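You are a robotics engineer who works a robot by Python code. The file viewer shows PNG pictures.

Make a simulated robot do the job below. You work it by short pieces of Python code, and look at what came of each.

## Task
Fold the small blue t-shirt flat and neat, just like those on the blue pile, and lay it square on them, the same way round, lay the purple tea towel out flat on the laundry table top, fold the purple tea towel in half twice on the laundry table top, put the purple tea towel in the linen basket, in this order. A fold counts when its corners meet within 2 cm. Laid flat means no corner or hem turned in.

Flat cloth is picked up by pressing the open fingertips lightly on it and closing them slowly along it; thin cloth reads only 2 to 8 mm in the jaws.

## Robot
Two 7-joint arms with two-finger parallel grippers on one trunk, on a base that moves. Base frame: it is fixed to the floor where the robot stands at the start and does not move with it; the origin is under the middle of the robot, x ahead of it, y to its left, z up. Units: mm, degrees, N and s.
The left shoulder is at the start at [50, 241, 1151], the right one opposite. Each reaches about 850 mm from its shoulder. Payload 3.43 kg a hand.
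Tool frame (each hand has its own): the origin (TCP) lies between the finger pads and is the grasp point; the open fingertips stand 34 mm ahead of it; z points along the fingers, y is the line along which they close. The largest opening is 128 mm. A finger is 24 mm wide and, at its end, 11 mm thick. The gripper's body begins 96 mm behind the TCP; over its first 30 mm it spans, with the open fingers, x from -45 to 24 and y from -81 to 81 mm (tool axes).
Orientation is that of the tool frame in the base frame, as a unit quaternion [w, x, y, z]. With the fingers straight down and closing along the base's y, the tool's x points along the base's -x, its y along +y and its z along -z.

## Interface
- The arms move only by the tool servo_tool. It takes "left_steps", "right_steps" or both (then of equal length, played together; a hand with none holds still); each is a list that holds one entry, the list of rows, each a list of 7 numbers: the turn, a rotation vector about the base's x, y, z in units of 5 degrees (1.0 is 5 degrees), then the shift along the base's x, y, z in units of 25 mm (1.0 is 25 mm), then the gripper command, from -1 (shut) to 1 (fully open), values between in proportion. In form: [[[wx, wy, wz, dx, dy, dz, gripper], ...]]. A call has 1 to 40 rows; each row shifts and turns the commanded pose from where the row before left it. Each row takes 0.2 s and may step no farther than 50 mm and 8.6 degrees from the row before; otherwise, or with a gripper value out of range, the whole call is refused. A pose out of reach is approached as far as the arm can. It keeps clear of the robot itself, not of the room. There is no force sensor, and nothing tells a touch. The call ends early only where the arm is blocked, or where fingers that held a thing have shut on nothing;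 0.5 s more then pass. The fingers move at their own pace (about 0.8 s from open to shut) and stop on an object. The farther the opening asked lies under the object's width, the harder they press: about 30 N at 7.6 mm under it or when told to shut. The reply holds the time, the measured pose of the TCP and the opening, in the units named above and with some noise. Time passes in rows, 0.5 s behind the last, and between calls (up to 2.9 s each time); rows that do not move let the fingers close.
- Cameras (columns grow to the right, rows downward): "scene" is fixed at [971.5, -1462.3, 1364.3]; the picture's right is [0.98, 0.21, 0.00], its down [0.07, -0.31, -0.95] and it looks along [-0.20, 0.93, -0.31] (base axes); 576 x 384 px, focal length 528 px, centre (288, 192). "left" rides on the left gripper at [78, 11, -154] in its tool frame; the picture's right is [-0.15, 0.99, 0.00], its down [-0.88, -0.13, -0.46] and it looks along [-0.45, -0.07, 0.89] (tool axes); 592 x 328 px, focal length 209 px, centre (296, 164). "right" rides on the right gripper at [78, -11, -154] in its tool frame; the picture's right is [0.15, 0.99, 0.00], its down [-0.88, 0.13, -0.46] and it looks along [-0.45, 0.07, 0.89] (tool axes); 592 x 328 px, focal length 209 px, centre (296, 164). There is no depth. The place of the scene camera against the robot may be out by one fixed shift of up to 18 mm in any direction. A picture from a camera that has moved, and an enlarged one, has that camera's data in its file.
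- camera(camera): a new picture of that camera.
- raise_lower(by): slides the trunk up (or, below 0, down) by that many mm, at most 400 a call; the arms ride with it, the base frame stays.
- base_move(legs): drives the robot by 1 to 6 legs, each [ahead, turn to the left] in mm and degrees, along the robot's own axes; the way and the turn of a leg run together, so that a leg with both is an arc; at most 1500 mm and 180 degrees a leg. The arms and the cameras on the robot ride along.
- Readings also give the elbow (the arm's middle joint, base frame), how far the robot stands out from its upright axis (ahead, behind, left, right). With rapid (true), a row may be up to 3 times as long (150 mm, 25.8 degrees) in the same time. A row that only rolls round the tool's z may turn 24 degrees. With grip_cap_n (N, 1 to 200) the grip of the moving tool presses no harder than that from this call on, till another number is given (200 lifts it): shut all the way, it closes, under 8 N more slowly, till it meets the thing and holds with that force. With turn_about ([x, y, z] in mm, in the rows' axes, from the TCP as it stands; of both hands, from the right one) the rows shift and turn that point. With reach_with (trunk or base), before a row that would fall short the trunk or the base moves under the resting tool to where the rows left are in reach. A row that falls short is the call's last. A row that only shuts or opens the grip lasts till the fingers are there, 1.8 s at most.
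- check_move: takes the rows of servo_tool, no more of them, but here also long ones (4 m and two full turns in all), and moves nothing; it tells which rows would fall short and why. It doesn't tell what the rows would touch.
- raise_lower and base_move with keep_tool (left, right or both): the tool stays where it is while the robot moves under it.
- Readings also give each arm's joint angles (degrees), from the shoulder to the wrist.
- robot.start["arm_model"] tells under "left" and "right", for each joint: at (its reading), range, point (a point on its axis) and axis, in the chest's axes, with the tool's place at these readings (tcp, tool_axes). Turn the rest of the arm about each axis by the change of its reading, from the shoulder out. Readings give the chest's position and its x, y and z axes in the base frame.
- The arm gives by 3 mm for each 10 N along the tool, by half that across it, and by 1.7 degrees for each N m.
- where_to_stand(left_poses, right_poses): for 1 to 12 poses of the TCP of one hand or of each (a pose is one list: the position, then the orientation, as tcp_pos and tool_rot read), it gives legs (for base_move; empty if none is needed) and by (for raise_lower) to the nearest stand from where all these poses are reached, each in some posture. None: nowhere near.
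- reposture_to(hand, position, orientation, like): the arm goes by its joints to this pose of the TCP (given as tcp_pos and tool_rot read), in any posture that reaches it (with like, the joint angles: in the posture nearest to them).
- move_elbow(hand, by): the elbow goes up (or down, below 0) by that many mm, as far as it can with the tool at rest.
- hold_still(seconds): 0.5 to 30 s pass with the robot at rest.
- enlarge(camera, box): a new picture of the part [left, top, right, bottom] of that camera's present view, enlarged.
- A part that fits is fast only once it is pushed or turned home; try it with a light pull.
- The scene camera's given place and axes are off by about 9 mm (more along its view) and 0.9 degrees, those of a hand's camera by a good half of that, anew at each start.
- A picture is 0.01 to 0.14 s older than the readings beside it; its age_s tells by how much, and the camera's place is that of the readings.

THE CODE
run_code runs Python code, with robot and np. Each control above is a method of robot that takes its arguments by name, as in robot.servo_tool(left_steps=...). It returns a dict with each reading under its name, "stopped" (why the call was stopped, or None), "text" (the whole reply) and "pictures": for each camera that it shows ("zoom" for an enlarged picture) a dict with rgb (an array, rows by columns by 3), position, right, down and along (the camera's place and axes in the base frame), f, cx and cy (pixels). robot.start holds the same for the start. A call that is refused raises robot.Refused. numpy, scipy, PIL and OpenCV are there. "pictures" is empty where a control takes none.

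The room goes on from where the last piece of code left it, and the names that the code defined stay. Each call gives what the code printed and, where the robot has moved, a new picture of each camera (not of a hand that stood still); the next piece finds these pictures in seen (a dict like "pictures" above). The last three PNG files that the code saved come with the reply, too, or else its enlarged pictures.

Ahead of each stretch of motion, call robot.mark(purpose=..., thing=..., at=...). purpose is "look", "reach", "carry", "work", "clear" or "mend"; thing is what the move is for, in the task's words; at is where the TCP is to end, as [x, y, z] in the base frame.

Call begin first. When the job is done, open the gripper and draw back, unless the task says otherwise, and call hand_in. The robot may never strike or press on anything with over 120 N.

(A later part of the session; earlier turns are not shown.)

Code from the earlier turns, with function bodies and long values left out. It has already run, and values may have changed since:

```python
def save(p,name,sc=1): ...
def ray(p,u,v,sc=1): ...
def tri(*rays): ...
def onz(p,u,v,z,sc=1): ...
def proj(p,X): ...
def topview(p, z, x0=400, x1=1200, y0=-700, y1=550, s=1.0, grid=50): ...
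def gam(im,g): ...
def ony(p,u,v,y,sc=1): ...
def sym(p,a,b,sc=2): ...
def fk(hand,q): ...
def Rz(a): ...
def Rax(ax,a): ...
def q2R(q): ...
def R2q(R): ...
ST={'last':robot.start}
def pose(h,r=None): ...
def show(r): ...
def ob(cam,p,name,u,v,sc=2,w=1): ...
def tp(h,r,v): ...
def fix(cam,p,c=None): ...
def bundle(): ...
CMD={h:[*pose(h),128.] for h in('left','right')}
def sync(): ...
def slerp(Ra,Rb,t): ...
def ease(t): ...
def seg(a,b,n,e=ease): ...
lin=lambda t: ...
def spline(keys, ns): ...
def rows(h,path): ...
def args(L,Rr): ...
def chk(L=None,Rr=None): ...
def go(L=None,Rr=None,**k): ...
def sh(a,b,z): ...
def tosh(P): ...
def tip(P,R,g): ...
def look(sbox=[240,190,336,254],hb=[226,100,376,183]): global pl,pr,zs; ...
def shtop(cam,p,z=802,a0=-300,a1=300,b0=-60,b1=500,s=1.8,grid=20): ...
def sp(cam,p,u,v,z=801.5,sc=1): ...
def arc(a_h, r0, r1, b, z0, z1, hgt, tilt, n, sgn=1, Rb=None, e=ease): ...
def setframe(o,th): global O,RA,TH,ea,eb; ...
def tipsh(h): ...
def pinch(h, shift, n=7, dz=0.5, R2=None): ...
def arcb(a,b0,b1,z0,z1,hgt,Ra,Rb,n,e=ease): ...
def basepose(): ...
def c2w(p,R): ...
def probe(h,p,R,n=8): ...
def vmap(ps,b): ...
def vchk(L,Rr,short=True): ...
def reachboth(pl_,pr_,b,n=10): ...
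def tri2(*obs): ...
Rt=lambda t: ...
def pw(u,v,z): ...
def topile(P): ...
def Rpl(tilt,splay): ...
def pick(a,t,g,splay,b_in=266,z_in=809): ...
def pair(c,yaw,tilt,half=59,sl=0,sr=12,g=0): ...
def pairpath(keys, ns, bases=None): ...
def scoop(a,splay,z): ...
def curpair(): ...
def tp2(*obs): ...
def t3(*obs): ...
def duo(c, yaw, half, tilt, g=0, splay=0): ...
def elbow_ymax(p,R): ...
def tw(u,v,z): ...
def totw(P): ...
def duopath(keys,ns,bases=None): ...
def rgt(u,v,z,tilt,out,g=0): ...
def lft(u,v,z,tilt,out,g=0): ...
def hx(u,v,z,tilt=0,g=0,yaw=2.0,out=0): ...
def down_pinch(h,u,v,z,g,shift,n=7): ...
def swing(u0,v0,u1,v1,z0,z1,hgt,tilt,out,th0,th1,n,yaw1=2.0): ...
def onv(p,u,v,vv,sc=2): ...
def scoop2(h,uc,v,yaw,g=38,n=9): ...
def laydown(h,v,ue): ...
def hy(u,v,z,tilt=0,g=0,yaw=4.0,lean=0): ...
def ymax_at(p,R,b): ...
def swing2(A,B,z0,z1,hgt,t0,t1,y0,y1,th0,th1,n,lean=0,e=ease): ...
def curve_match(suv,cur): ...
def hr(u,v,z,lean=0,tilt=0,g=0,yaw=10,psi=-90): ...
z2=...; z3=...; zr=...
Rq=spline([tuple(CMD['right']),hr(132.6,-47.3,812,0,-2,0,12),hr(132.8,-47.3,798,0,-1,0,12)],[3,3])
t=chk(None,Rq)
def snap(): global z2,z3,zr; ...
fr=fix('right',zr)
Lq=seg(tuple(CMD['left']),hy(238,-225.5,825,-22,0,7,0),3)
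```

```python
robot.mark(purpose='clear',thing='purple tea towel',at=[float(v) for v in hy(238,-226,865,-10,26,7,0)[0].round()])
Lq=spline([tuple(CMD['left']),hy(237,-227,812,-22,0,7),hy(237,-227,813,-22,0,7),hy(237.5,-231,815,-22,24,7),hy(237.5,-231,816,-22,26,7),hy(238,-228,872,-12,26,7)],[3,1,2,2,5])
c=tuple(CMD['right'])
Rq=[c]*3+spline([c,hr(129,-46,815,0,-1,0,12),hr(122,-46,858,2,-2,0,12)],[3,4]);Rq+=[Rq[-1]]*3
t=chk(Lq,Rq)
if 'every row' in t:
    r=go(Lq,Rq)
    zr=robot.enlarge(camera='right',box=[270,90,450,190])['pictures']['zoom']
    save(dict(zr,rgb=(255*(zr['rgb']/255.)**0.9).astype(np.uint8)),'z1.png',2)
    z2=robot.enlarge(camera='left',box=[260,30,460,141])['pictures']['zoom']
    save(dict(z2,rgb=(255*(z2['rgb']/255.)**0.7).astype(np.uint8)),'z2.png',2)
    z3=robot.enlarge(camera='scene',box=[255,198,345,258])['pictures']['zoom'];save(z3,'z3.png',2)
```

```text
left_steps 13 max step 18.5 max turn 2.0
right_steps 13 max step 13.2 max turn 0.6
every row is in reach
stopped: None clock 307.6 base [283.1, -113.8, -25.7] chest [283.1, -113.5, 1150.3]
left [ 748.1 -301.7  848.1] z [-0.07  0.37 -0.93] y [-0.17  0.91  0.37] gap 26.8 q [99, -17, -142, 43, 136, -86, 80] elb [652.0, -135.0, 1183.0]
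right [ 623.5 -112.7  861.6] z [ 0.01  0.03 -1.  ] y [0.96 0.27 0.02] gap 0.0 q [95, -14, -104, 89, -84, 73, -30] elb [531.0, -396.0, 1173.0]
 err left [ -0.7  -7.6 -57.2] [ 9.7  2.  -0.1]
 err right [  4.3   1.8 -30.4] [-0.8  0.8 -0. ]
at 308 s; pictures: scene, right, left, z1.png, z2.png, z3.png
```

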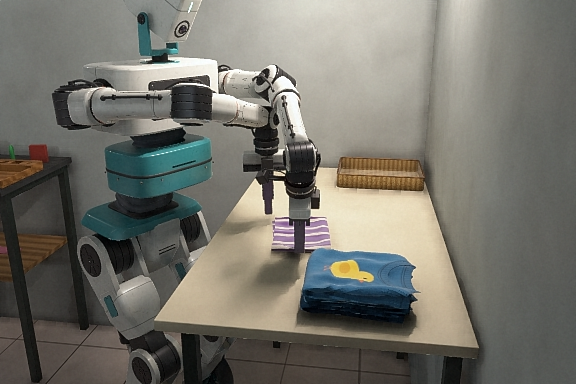

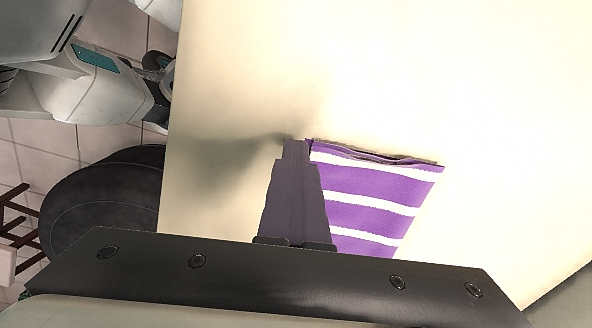

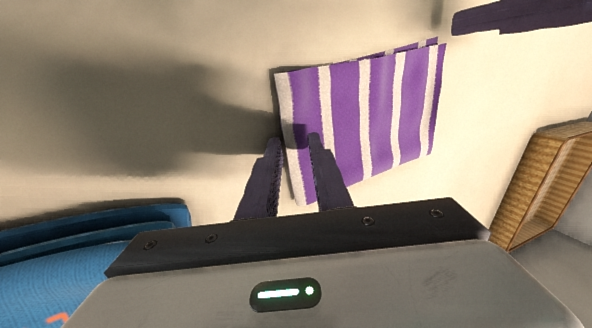

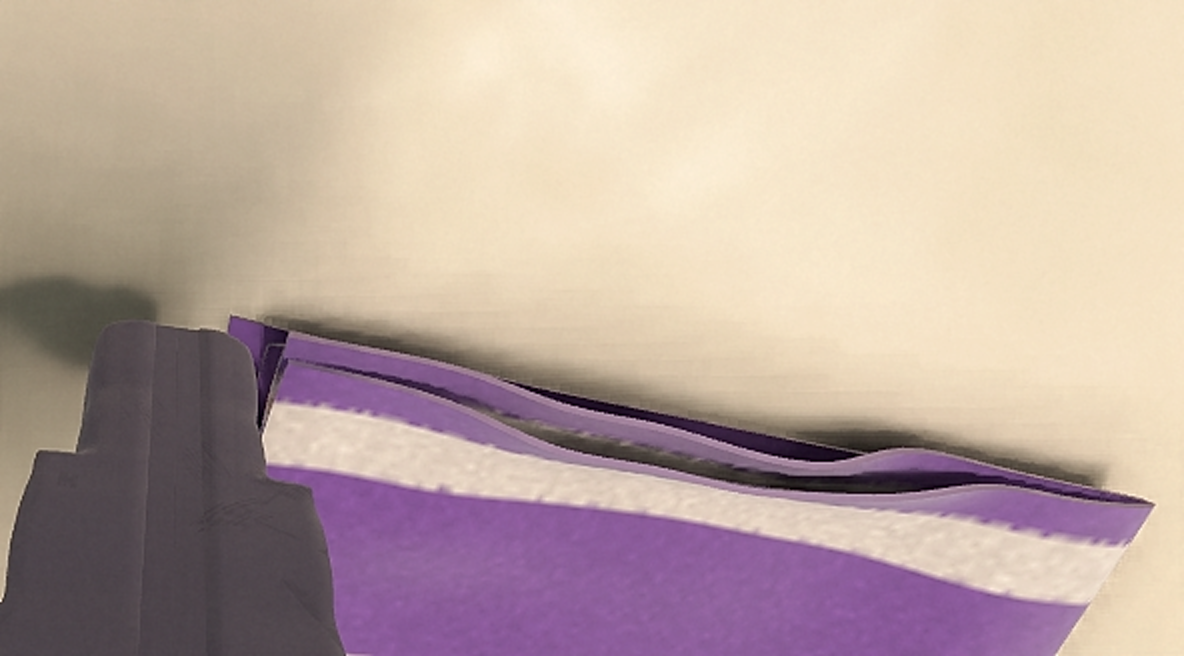

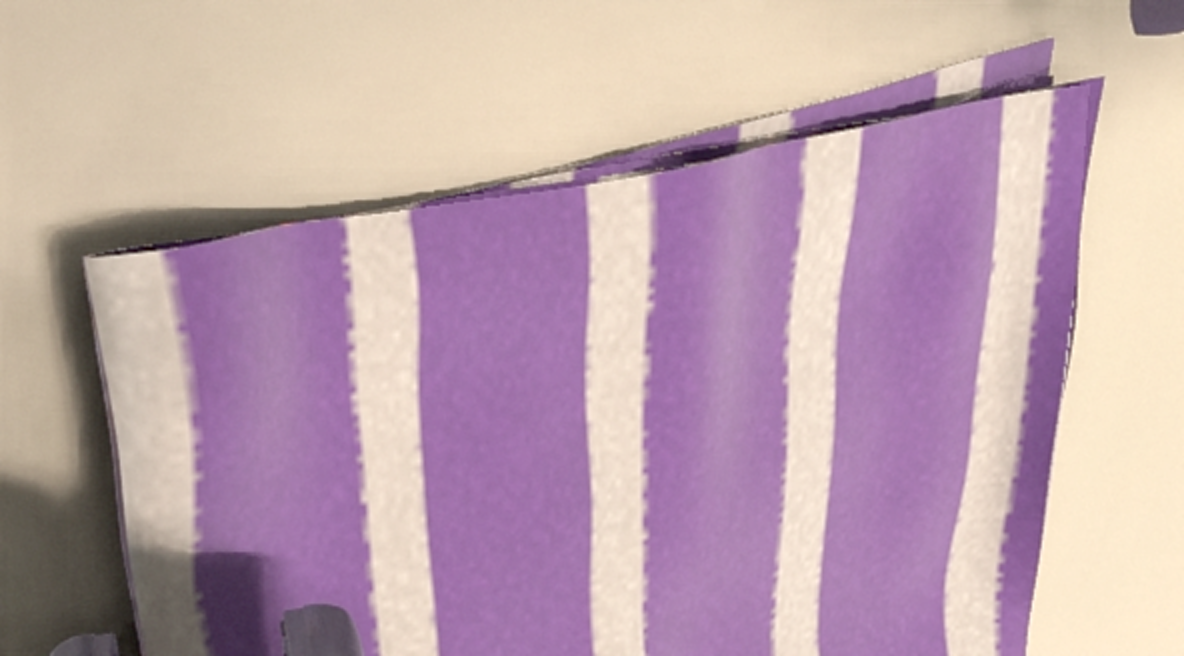

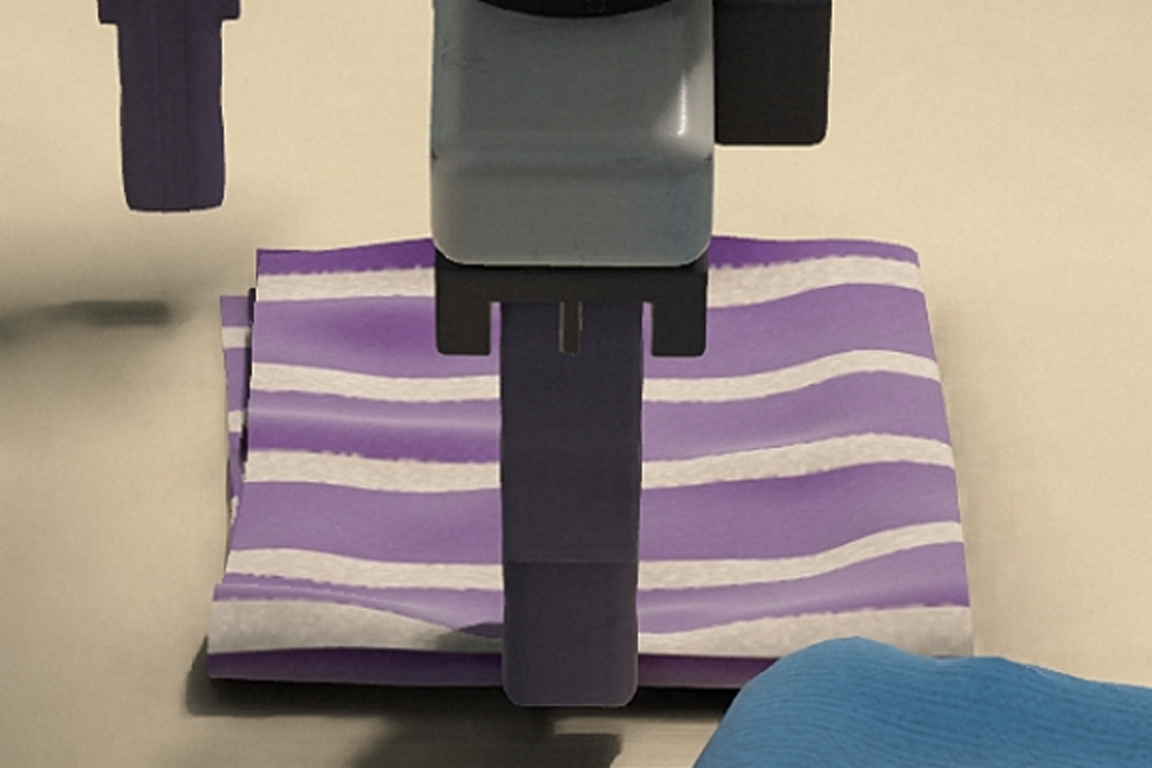

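```python
sync()
print(CMD)
```

```text
{'left': [array([ 748.1, -301.7,  848.1]), array([[-0.98273063, -0.17066944, -0.07150144],
       [-0.18502129,  0.91207048,  0.36591607],
       [ 0.00276366,  0.37282622, -0.92789707]]), np.float64(26.0)], 'right': [array([ 623.5, -112.7,  861.6]), array([[-0.27051861,  0.96266127,  0.01014721],
       [ 0.96236135,  0.27011872,  0.02994177],
       [ 0.02608283,  0.01786509, -0.99950014]]), np.float64(0.0)]}
at 308 s; pictures: none, as the robot has not moved
```

```python
sc=robot.camera(camera='scene')['pictures']['scene'];save(sc,'z1.png',2)
lc=robot.camera(camera='left')['pictures']['left'];save(lc,'z2.png',2)
rc=robot.camera(camera='right')['pictures']['right'];save(rc,'z3.png',2)
show(ST['last'])
print(ST['last']['text'])
```

```text
stopped: None clock 307.6 base [283.1, -113.8, -25.7] chest [283.1, -113.5, 1150.3]
left [ 748.1 -301.7  848.1] z [-0.07  0.37 -0.93] y [-0.17  0.91  0.37] gap 26.8 q [99, -17, -142, 43, 136, -86, 80] elb [652.0, -135.0, 1183.0]
right [ 623.5 -112.7  861.6] z [ 0.01  0.03 -1.  ] y [0.96 0.27 0.02] gap 0.0 q [95, -14, -104, 89, -84, 73, -30] elb [531.0, -396.0, 1173.0]
clock: 307.6
left_tcp_pos: [748.1, -301.7, 848.1]
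left_tool_rot: [-0.019, -0.091, 0.978, 0.189]
left_finger_gap: 26.8
left_joint angles: [99.4, -16.7, -141.5, 42.9, 136.3, -86.0, 80.3]
left_elbow: [652.0, -135.0, 1183.0]
right_tcp_pos: [623.5, -112.7, 861.6]
right_tool_rot: [-0.005, 0.604, 0.797, 0.015]
right_finger_gap: 0.0
right_joint angles: [95.3, -13.8, -103.8, 89.0, -84.5, 73.3, -29.8]
right_elbow: [531.0, -396.0, 1173.0]
right hand out of reach, approached as far as the arm can: row 8 (row 8: the arm would meet the other arm; short by 6.0 mm and 0.0 degrees)
left joints allow a turn about the tool's z of: [0.0, -30.0]
right joints allow a turn about the tool's z of: [200.0, -140.0]
trunk travel left (down, up): [-321.0, 80.0]
robot x, y, heading: [283.1, -113.8, -25.7]
stands out: [610.0, 280.0, 300.0, 300.0]
chest position: [283.1, -113.5, 1150.3]
chest axes: [[0.9023, -0.4311, 0.0], [0.4311, 0.9023, 0.0], [0.0, 0.0, 1.0]]
at 308 s; pictures: z1.png, z2.png, z3.png
```

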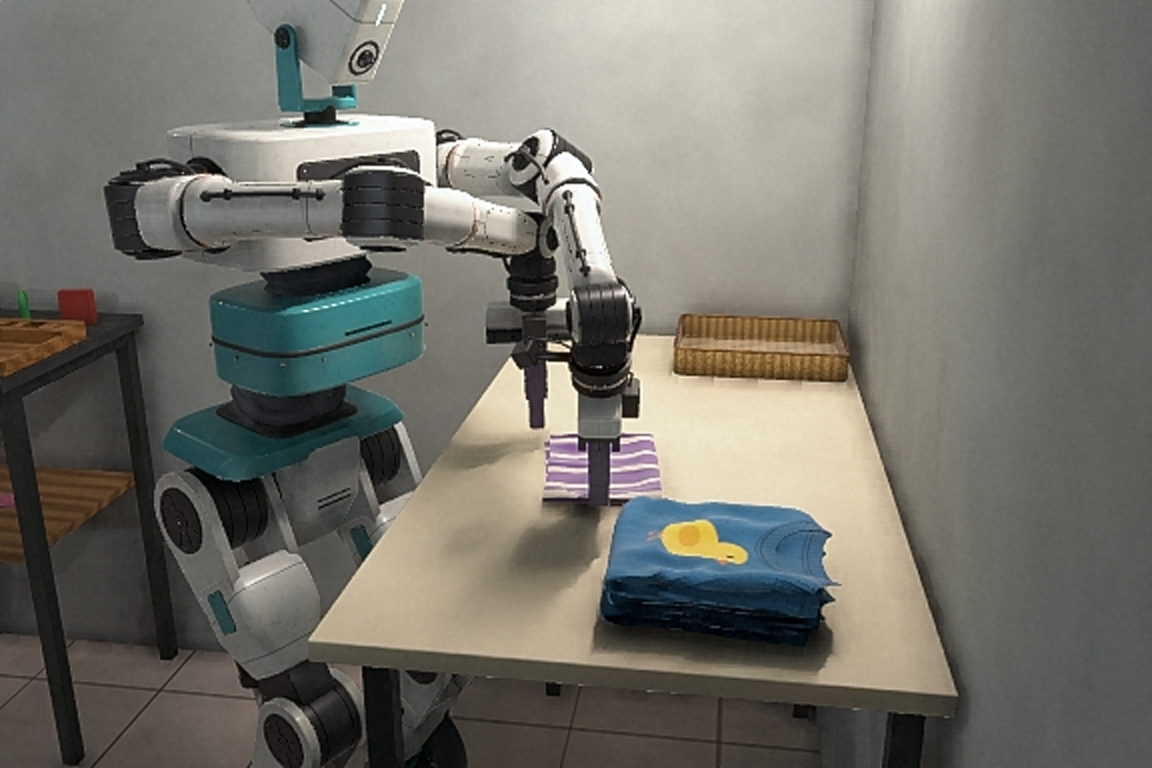

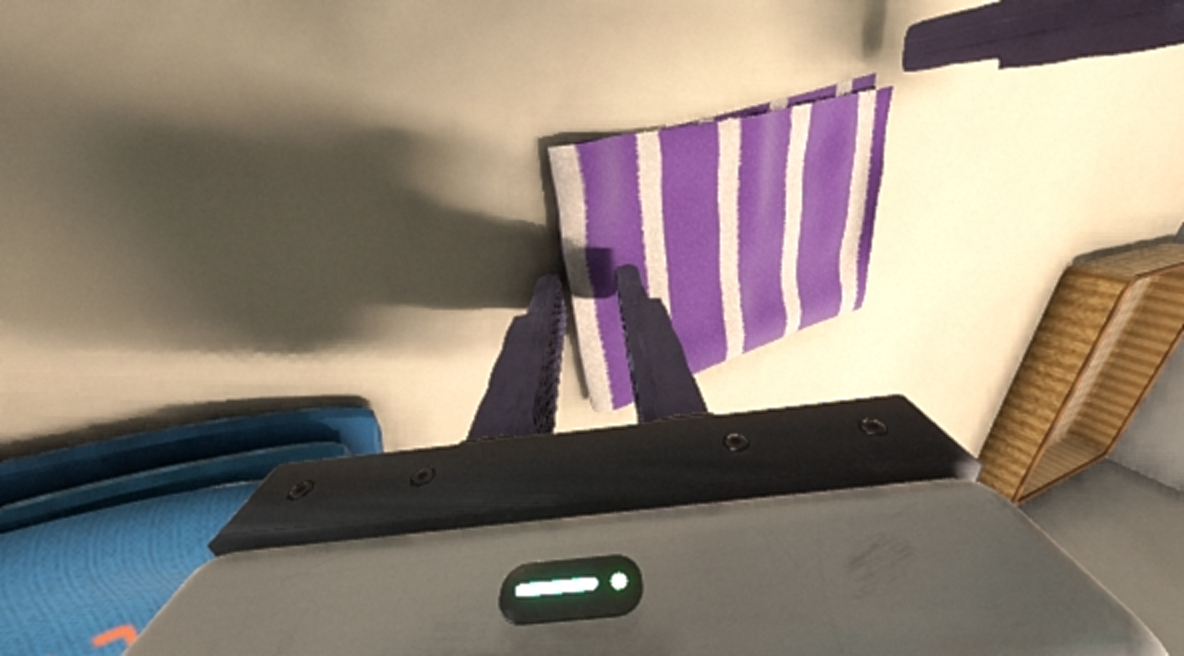

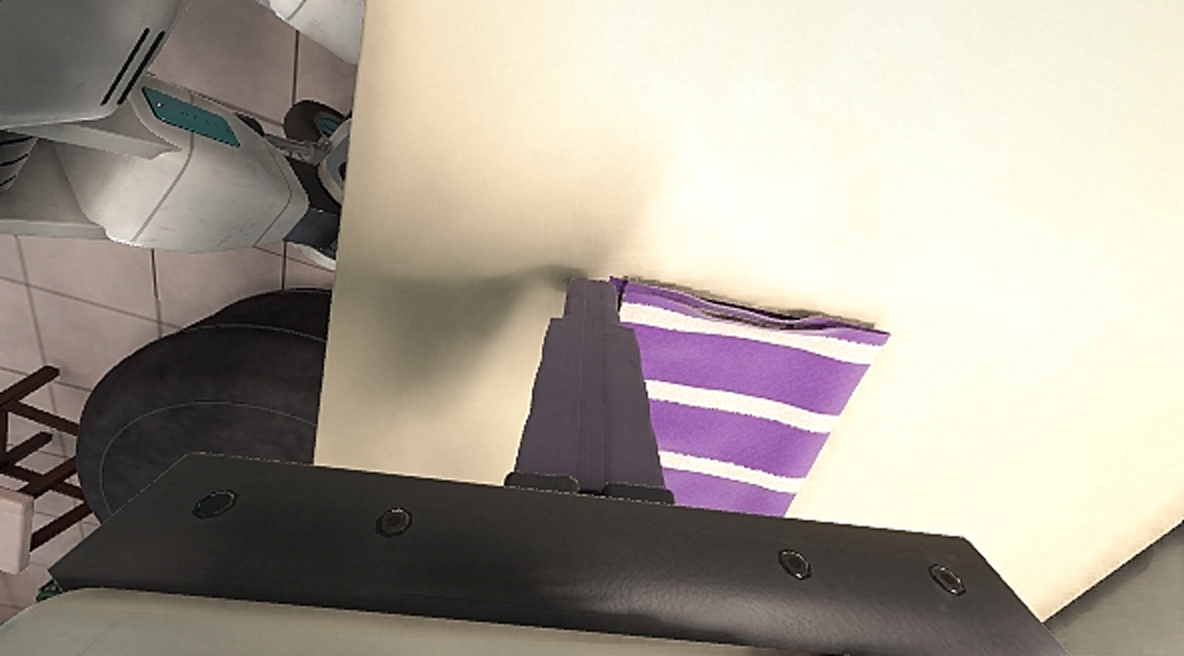

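```python
CMD['left'][2]=26.;CMD['right'][2]=0.
l0=tuple(CMD['left']);r0=tuple(CMD['right'])
print(totw(l0[0]+34*l0[1][:,2]),totw(r0[0]+34*r0[1][:,2]))
rk=[r0,hr(70,-105,835,g=0,yaw=8),hr(10,-240,890,g=40,yaw=0),hr(-25,-400,945,g=80,yaw=-15)]
Rr=spline(rk,[4,5,6])
lk=[l0,(l0[0]+np.array([0,0,22.]),l0[1],26.),hy(228,-205,880,tilt=-12,g=34,yaw=7),hy(200,-45,925,tilt=0,g=48,yaw=7)]
L=spline(lk,[4,4,7])
print(vchk(L,Rr));print(rk[-1][0],lk[-1][0])
chk(L,Rr)
```

```text
[ 236.  -230.   816.6] [125.9 -44.9 827.6]
every row is in reach
[ 496.16503284 -475.77955502  979.        ] [ 697.78707753 -106.99974117  959.        ]
left_steps 15 max step 33.7 max turn 2.5
right_steps 15 max step 34.4 max turn 2.5
every row is in reach
at 308 s; pictures: scene
```

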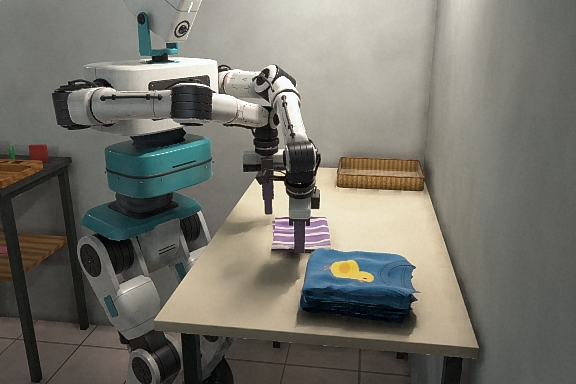

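```python
rk=[r0,hr(60,-105,835,g=0,yaw=8),hr(-10,-240,885,g=40,yaw=0),hr(-25,-400,945,g=80,yaw=-15)]
Rr=spline(rk,[4,5,6])
t=vchk(L,Rr);print(t)
if 'every row' in t:
    robot.mark(purpose='clear',thing='purple tea towel',at=L[-1][0].round().tolist())
    r=go(L,Rr)
    lc=robot.camera(camera='left')['pictures']['left'];save(lc,'z1.png',2)
    zl=robot.enlarge(camera='left',box=[206,70,366,160])['pictures']['zoom'];save(zl,'z2.png',2)
    zs=robot.enlarge(camera='scene',box=[255,198,345,258])['pictures']['zoom'];save(zs,'z3.png',2)
```

```text
every row is in reach
stopped: None clock 311.4 base [283.0, -113.8, -25.7] chest [283.1, -113.6, 1150.6]
left [ 697.7 -107.1  958.9] z [ 0.  0. -1.] y [-0.19  0.98 -0.  ] gap 49.0 q [127, 43, -124, 122, 109, -71, 104] elb [695.0, 180.0, 1286.0]
right [ 495.9 -476.   978.7] z [-0. -0. -1.] y [ 0.98 -0.2  -0.  ] gap 80.1 q [115, 60, -105, 128, -76, 88, -38] elb [255.0, -654.0, 1219.0]
 err left [-0.1 -0.1 -0.1] [ 0.  -0.2 -0. ]
 err right [-0.3 -0.2 -0.3] [-0.1  0.2 -0.1]
at 311 s; pictures: scene, right, left, z1.png, z2.png, z3.png
```

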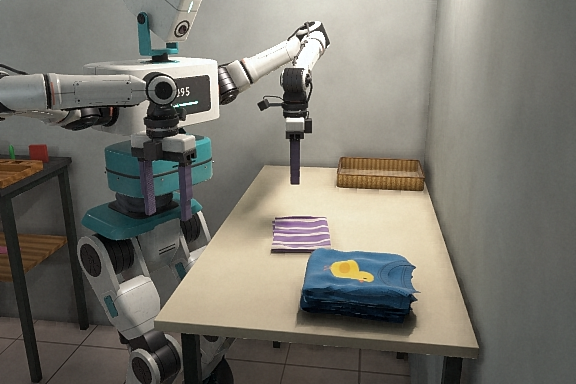

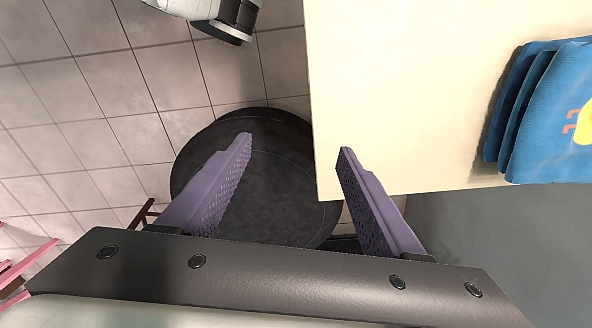

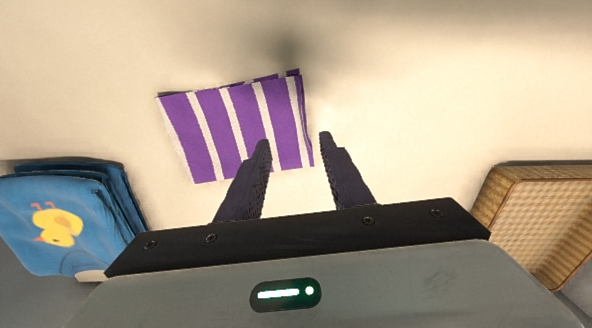

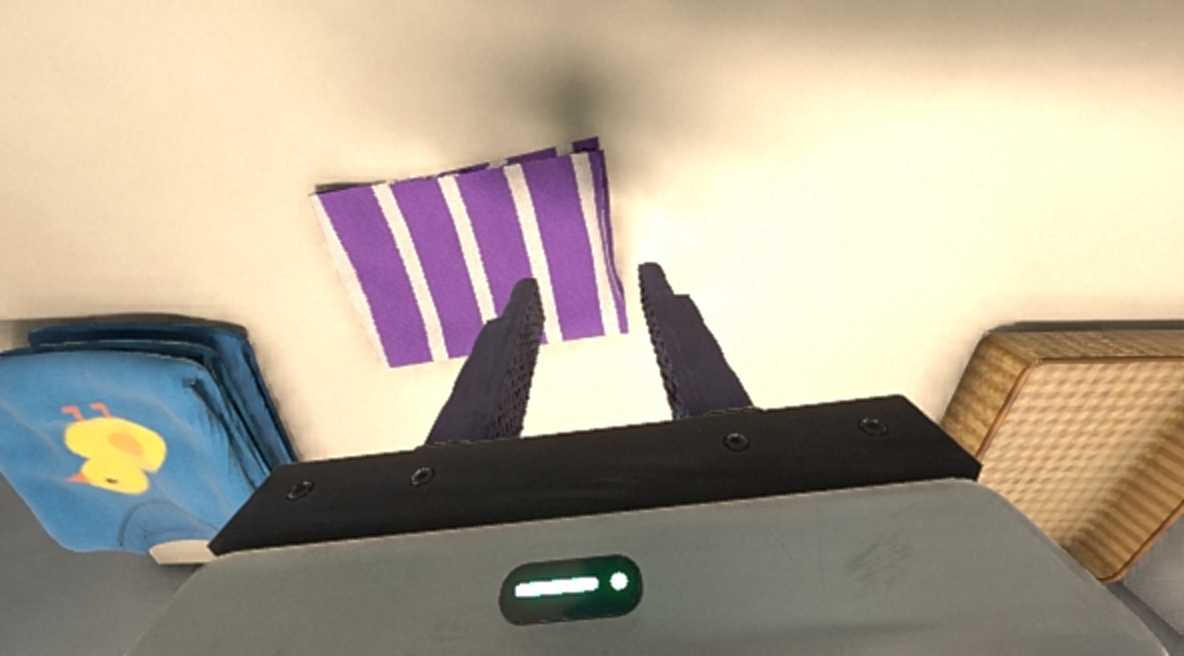

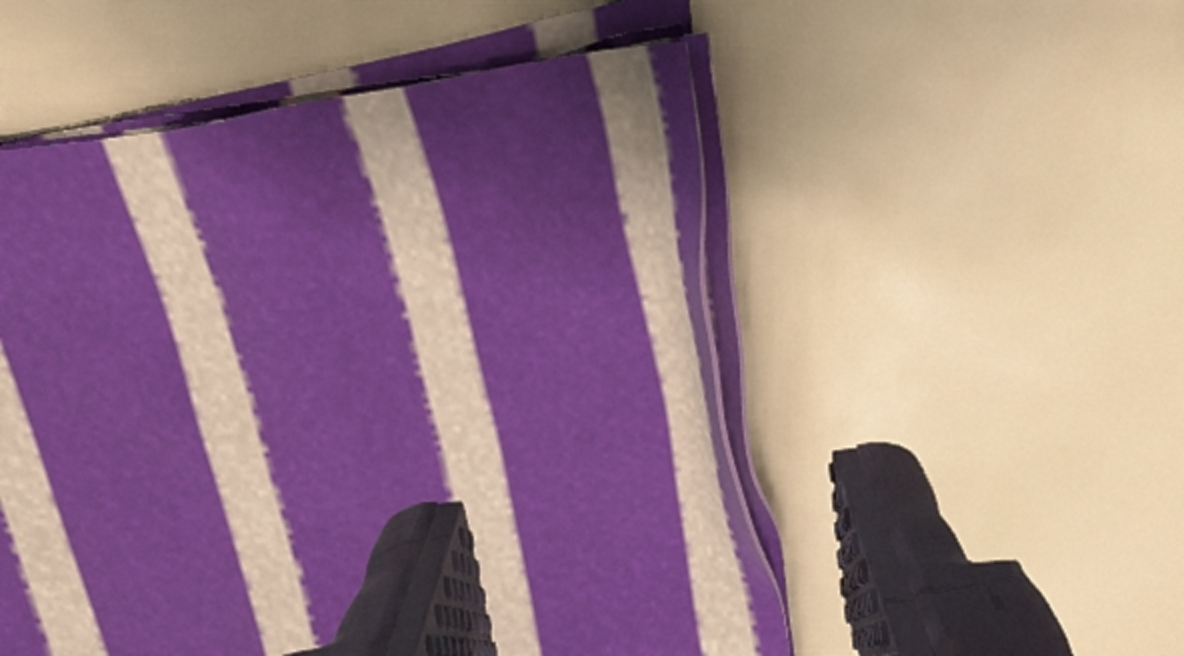

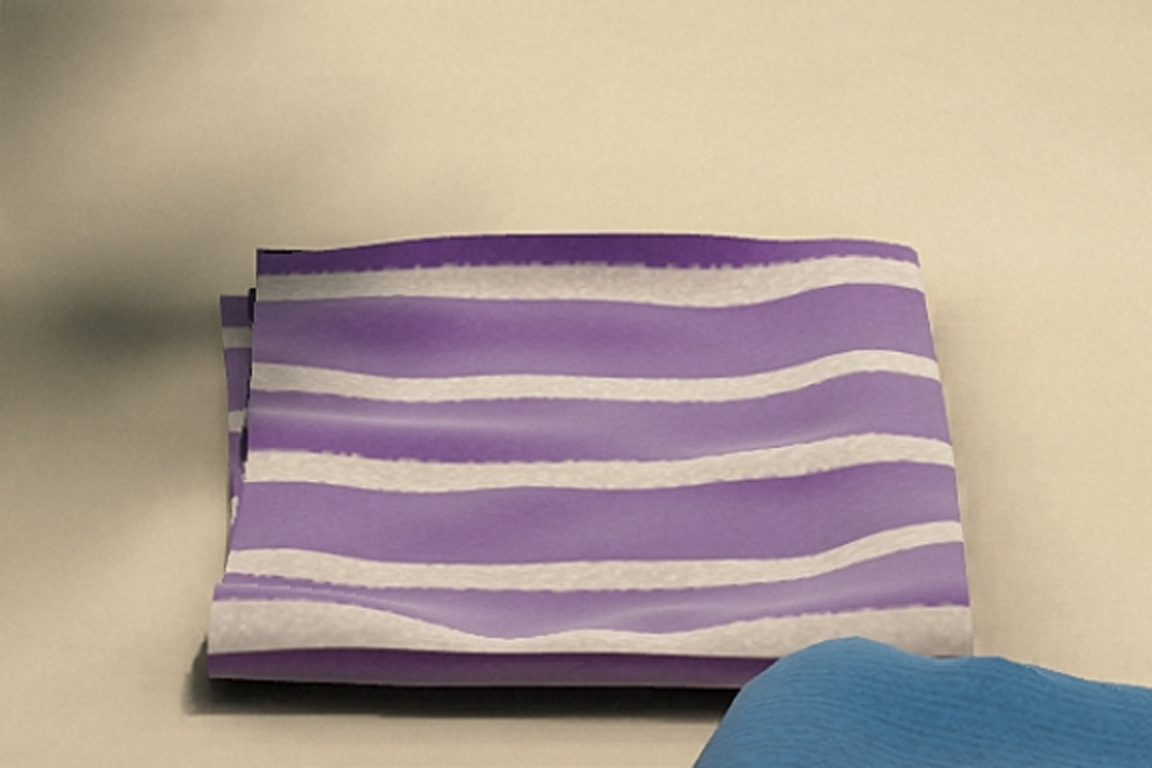

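```python
za=robot.enlarge(camera='left',box=[256,60,366,121])['pictures']['zoom'];save(za,'z1.png',2)
zb=robot.enlarge(camera='left',box=[392,140,592,300])['pictures']['zoom'];save(zb,'z2.png',2)
zc=robot.enlarge(camera='scene',box=[325,140,445,220])['pictures']['zoom'];save(zc,'z3.png',2)
print(za['rgb'].shape,zb['rgb'].shape,zc['rgb'].shape)
pl=fix('left',zl)
for u,v in [(708,35),(690,38),(720,200),(738,330),(748,440),(780,530),(700,200),(715,330),(740,470)]:
    print(u,v,[totw(onz(pl,u,v,z,2)).tolist() for z in (801,811,818)])
pl=fix('left',lc)
for u,v in [(628,333),(388,367),(310,195),(598,138)]:
    print(u,v,[totw(onz(pl,u,v,z,2)).tolist() for z in (801,811)])
```

```text
(328, 592, 3) (328, 592, 3) (384, 576, 3)
708 35 [[141.7, -33.6, 801.0], [141.0, -34.0, 811.0], [140.5, -34.1, 818.0]]
690 38 [[142.2, -37.1, 801.0], [141.5, -37.3, 811.0], [141.0, -37.5, 818.0]]
720 200 [[172.5, -31.2, 801.0], [170.9, -31.6, 811.0], [169.7, -31.9, 818.0]]
738 330 [[199.1, -27.3, 801.0], [196.5, -27.8, 811.0], [194.8, -28.2, 818.0]]
748 440 [[223.2, -24.9, 801.0], [219.9, -25.4, 811.0], [217.6, -25.9, 818.0]]
780 530 [[244.2, -17.4, 801.0], [240.2, -18.2, 811.0], [237.6, -18.9, 818.0]]
700 200 [[172.5, -35.2, 801.0], [170.9, -35.5, 811.0], [169.6, -35.7, 818.0]]
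715 330 [[198.9, -32.1, 801.0], [196.5, -32.5, 811.0], [194.7, -32.7, 818.0]]
740 470 [[230.0, -26.5, 801.0], [226.5, -27.1, 811.0], [224.1, -27.5, 818.0]]
628 333 [[288.2, -12.7, 801.0], [282.9, -13.7, 811.0]]
388 367 [[318.9, -227.2, 801.0], [312.7, -221.4, 811.0]]
310 195 [[169.6, -249.3, 801.0], [168.0, -242.8, 811.0]]
598 138 [[134.3, -37.6, 801.0], [133.7, -37.9, 811.0]]
at 311 s; pictures: z1.png, z2.png, z3.png
```

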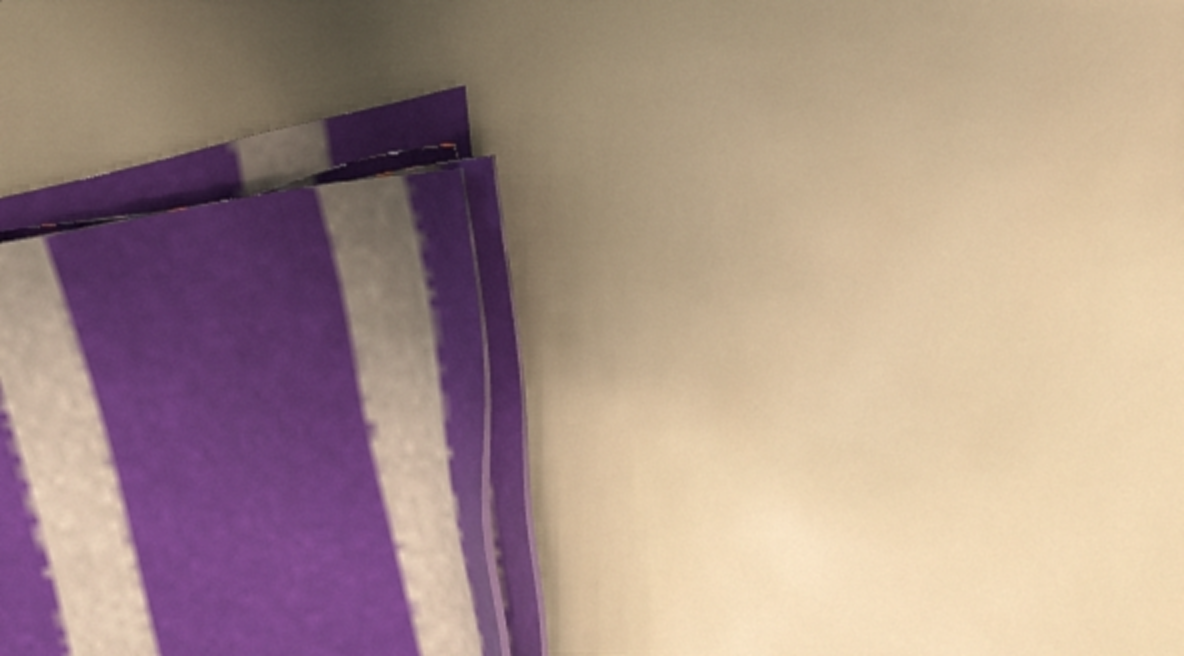

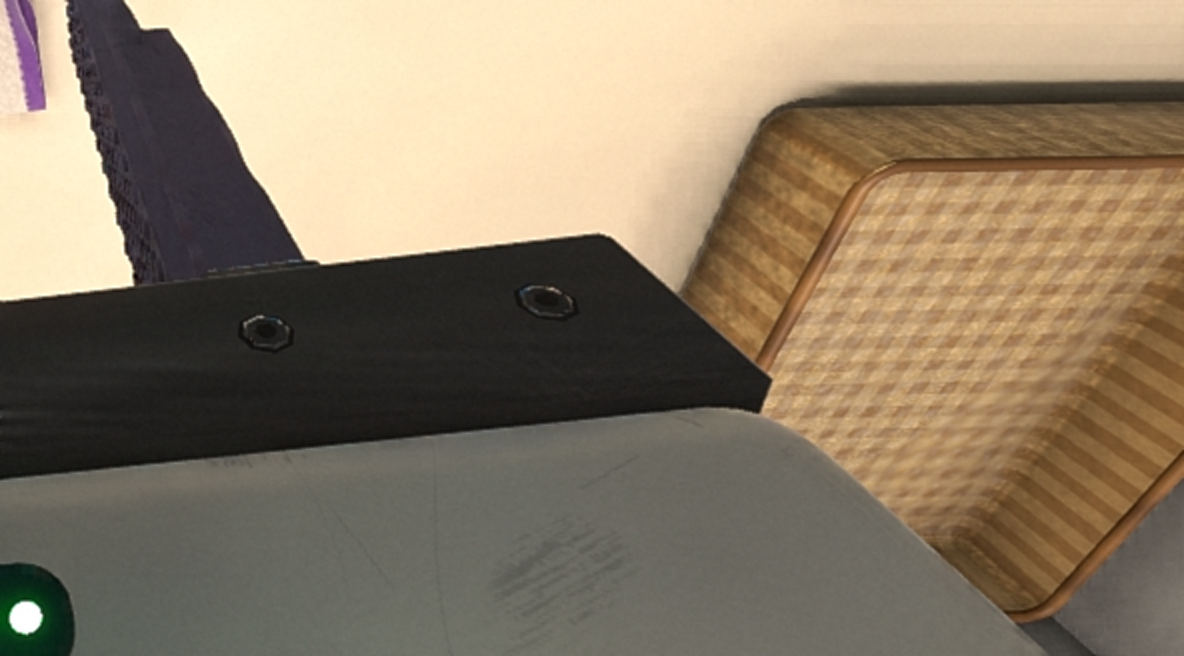

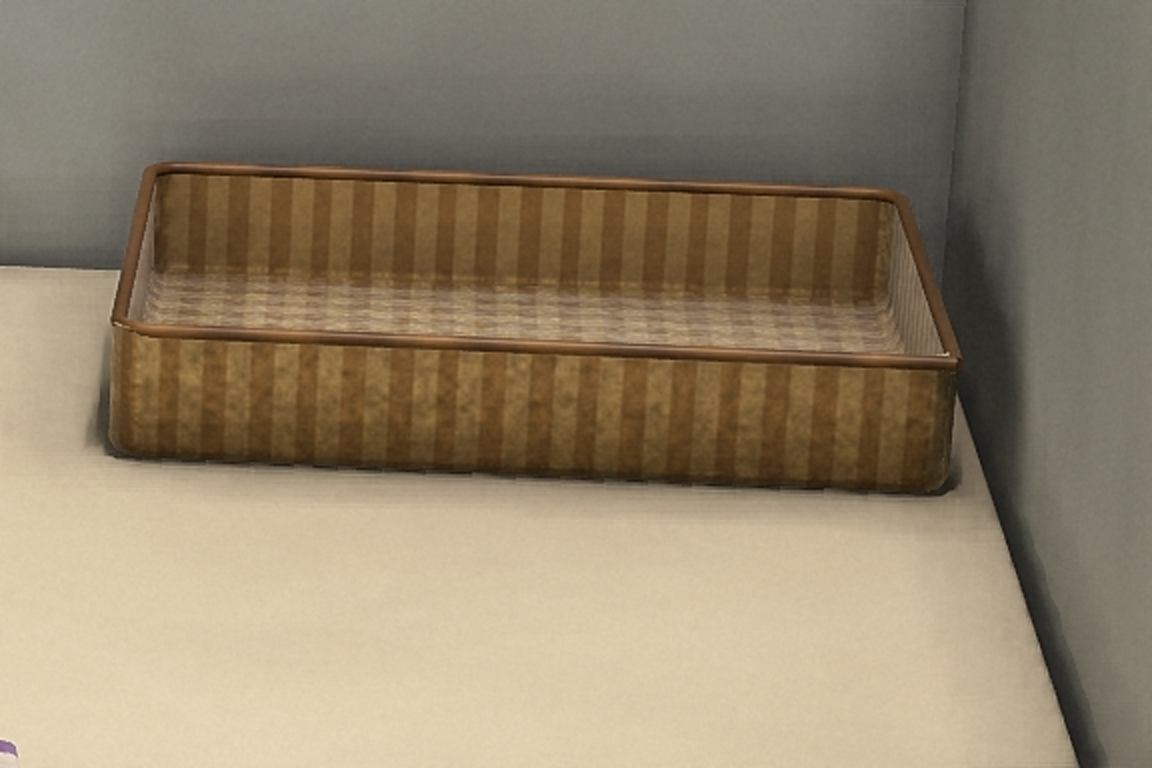

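```python
print('near/-y rim corner',t3(('left',zb,878,166),('scene',zc,122,326)))
print('far/+y rim corner',t3(('left',zb,1035,616),('scene',zc,898,193)))
ps=fix('scene',zc);pb=fix('left',zb)
for z in (845,850,855):
    print(z,[totw(onz(ps,u,v,z,2)).tolist() for u,v in [(113,329),(958,363),(900,192),(151,165)]])
    print('  L',[totw(onz(pb,u,v,z,2)).tolist() for u,v in [(870,166),(1184,160),(765,362),(1184,455),(1060,600),(1005,615)]])
print('bottom',[totw(onz(ps,u,v,798.5,2)).tolist() for u,v in [(112,455),(945,493)]],[totw(onz(pb,u,v,798.5,2)).tolist() for u,v in [(775,103),(1184,103),(690,280)]])
print('table far edge',[totw(onz(ps,u,v,798.5,2)).tolist() for u,v in [(960,400),(1078,765),(0,266),(115,269)]])
for z in (800,803,806): print('floor back edge',z,[totw(onz(ps,u,v,z,2)).tolist() for u,v in [(160,278),(880,305)]],[totw(onz(pb,u,v,z,2)).tolist() for u,v in [(1184,258),(955,540)]])
```

```text
near/-y rim corner (array([772. , 246.6, 844.8]), [1.4, 1.4])
far/+y rim corner (array([1041.9,  482.3,  845.8]), [1.5, 1.5])
845 [[294.7, 302.2, 845.0], [583.7, 303.1, 845.0], [583.6, 531.4, 845.0], [296.2, 530.9, 845.0]]
  L [[295.2, 298.2, 845.0], [294.7, 417.8, 845.0], [394.6, 299.0, 845.0], [457.5, 521.2, 845.0], [566.4, 524.9, 845.0], [578.5, 502.6, 845.0]]
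850 [[295.6, 285.3, 850.0], [581.7, 286.2, 850.0], [581.6, 512.3, 850.0], [297.0, 511.7, 850.0]]
  L [[291.9, 292.0, 850.0], [291.5, 409.3, 850.0], [389.7, 292.8, 850.0], [451.3, 510.9, 850.0], [558.3, 514.6, 850.0], [570.3, 492.6, 850.0]]
855 [[296.4, 268.4, 855.0], [579.7, 269.3, 855.0], [579.6, 493.2, 855.0], [297.9, 492.6, 855.0]]
  L [[288.7, 285.7, 855.0], [288.3, 401.0, 855.0], [384.7, 286.5, 855.0], [445.1, 500.6, 855.0], [550.1, 504.3, 855.0], [561.9, 482.6, 855.0]]
bottom [[295.7, 302.6, 798.5], [582.9, 301.6, 798.5]] [[292.3, 300.2, 798.5], [295.3, 477.5, 798.5], [387.6, 299.1, 798.5]]
table far edge [[598.5, 412.7, 798.5], [597.6, 44.8, 798.5], [237.0, 541.1, 798.5], [282.7, 543.4, 798.5]]
floor back edge 800 [[301.3, 527.7, 800.0], [579.3, 529.8, 800.0]] [[378.0, 528.0, 800.0], [581.0, 523.8, 800.0]]
floor back edge 803 [[301.7, 517.1, 803.0], [578.3, 519.3, 803.0]] [[375.5, 522.7, 803.0], [576.7, 518.5, 803.0]]
floor back edge 806 [[302.1, 506.6, 806.0], [577.2, 508.8, 806.0]] [[373.1, 517.3, 806.0], [572.4, 513.1, 806.0]]
at 311 s; pictures: none, as the robot has not moved
```

```python
l0=tuple(CMD['left'])
k1=hy(194,-41.5,822,tilt=7,g=46,yaw=8);k2=hy(194,-43.4,800.7,tilt=7,g=46,yaw=8)
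L=spline([l0,k1,k2],[6,4])
t=vchk(L,None);print(t)
if 'every row' in t:
    robot.mark(purpose='reach',thing='purple tea towel',at=k2[0].round().tolist())
    r=go(L,None)
    p,R=pose('left');print('tips',totw(p+34*R[:,2]))
    za=robot.enlarge(camera='left',box=[226,80,376,163])['pictures']['zoom'];save(dict(za,rgb=(255*(za['rgb']/255.)**0.75).astype(np.uint8)),'z1.png',2)
    zs=robot.enlarge(camera='scene',box=[255,198,345,258])['pictures']['zoom'];save(zs,'z2.png',2)
```

```text
every row is in reach
stopped: None clock 313.6 base [283.0, -113.8, -25.7] chest [282.5, -113.4, 1150.0]
left [ 690.8 -100.6  837.4] z [ 0.03 -0.11 -0.99] y [-0.2   0.97 -0.12] gap 46.1 q [105, 50, -124, 127, 81, -61, 114] elb [717.0, 199.0, 1192.0]
right [ 495.6 -475.8  979.1] z [-0. -0. -1.] y [ 0.98 -0.2   0.  ] gap 80.1 q [115, 60, -105, 128, -76, 88, -38] elb [255.0, -654.0, 1219.0]
 err left [-0.1  1.1  3. ] [ 0.3 -0.3  0.1]
tips [194.2 -42.1 803.6]
at 314 s; pictures: scene, left, z1.png, z2.png
```

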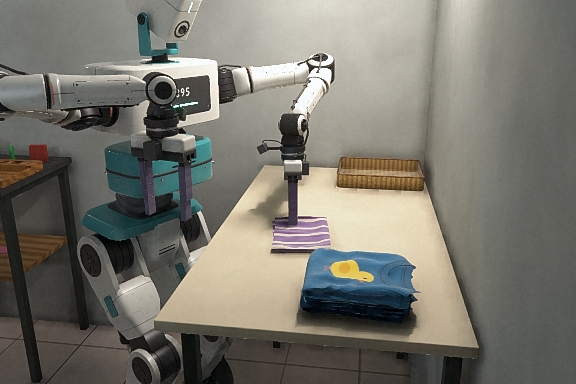

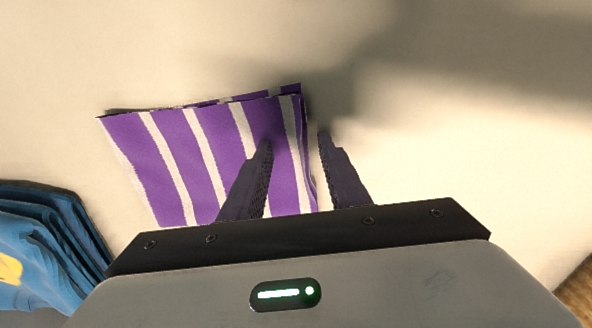

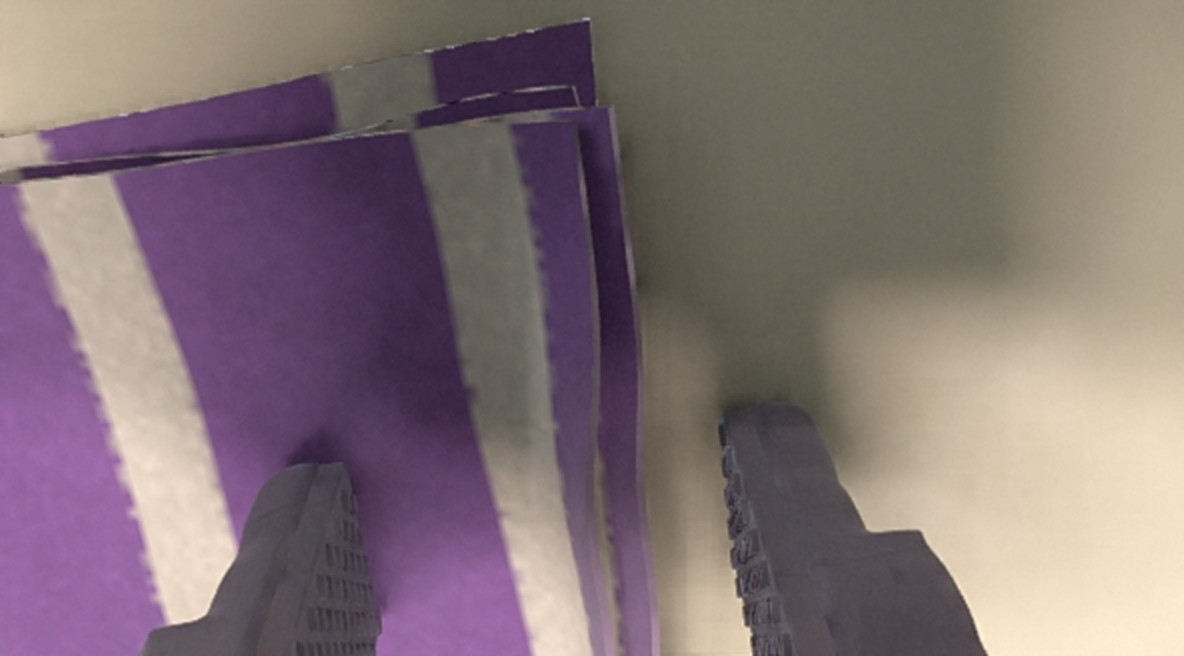

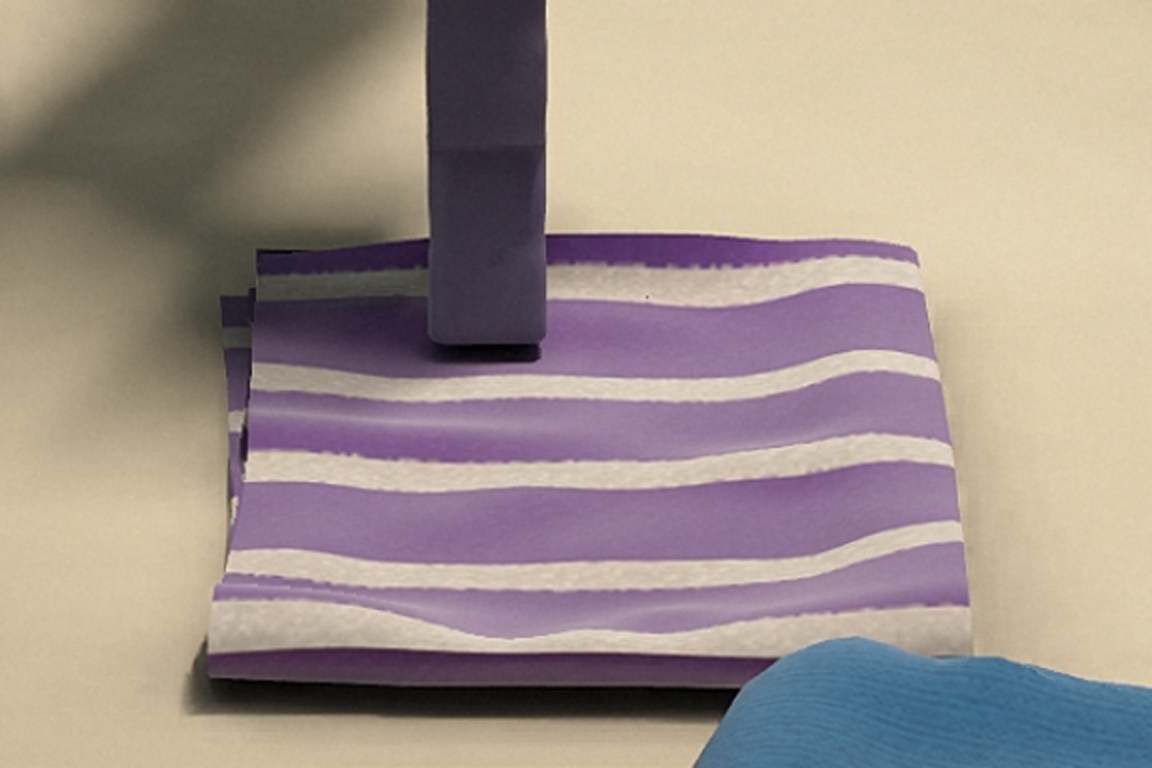

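```python
nv=np.array([-np.sin(np.radians(8)),np.cos(np.radians(8))]);inner=np.array([194,-43.4])-23*nv
gs=[46,42,37,32,27,22,17,12,6,0,0]
L=[];gp=46
for g in gs:
    ge=max(0.3*g+0.7*gp,5.);gp=g
    tau=min(10,np.degrees(np.arcsin(3.8/(ge+11))))
    m=inner+nv*ge/2*np.cos(np.radians(tau))
    L.append(hy(m[0],m[1],800.4-ge/2*np.sin(np.radians(tau)),tilt=tau,g=g,yaw=8))
    print(g,round(ge,1),round(tau,1),m.round(1))
t=vchk(L,None);print(t)
if 'every row' in t:
    robot.mark(purpose='reach',thing='purple tea towel',at=L[-1][0].round().tolist())
    r=go(L,None)
    p,R=pose('left');print('tips',totw(p+34*R[:,2]))
    za=robot.enlarge(camera='left',box=[226,80,376,163])['pictures']['zoom'];save(dict(za,rgb=(255*(za['rgb']/255.)**0.75).astype(np.uint8)),'z1.png',2)
    zs=robot.enlarge(camera='scene',box=[255,198,345,258])['pictures']['zoom'];save(zs,'z2.png',2)
```

```text
46 46.0 3.8 [194.  -43.5]
42 44.8 3.9 [194.1 -44. ]
37 40.5 4.2 [194.4 -46.2]
32 35.5 4.7 [194.7 -48.7]
27 30.5 5.3 [195.1 -51.1]
22 25.5 6.0 [195.4 -53.6]
17 20.5 6.9 [195.8 -56.1]
12 15.5 8.2 [196.1 -58.6]
6 10.2 10 [196.5 -61.2]
0 5.0 10 [196.9 -63.7]
0 5.0 10 [196.9 -63.7]
every row is in reach
stopped: None clock 315.9 base [283.1, -113.8, -25.7] chest [282.7, -113.6, 1149.8]
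left [ 695.  -120.2  836.1] z [ 0.04 -0.17 -0.98] y [-0.2   0.96 -0.17] gap 5.9 q [103, 49, -122, 126, 79, -58, 115] elb [720.0, 193.0, 1187.0]
right [ 495.6 -476.   978.8] z [-0. -0. -1.] y [ 0.98 -0.2  -0.  ] gap 80.1 q [115, 60, -105, 128, -76, 88, -38] elb [255.0, -654.0, 1219.0]
 err left [ 0.3 -0.1  2.7] [ 0.1 -0.3  0.3]
tips [197.4 -63.8 802.6]
at 316 s; pictures: scene, left, z1.png, z2.png
```

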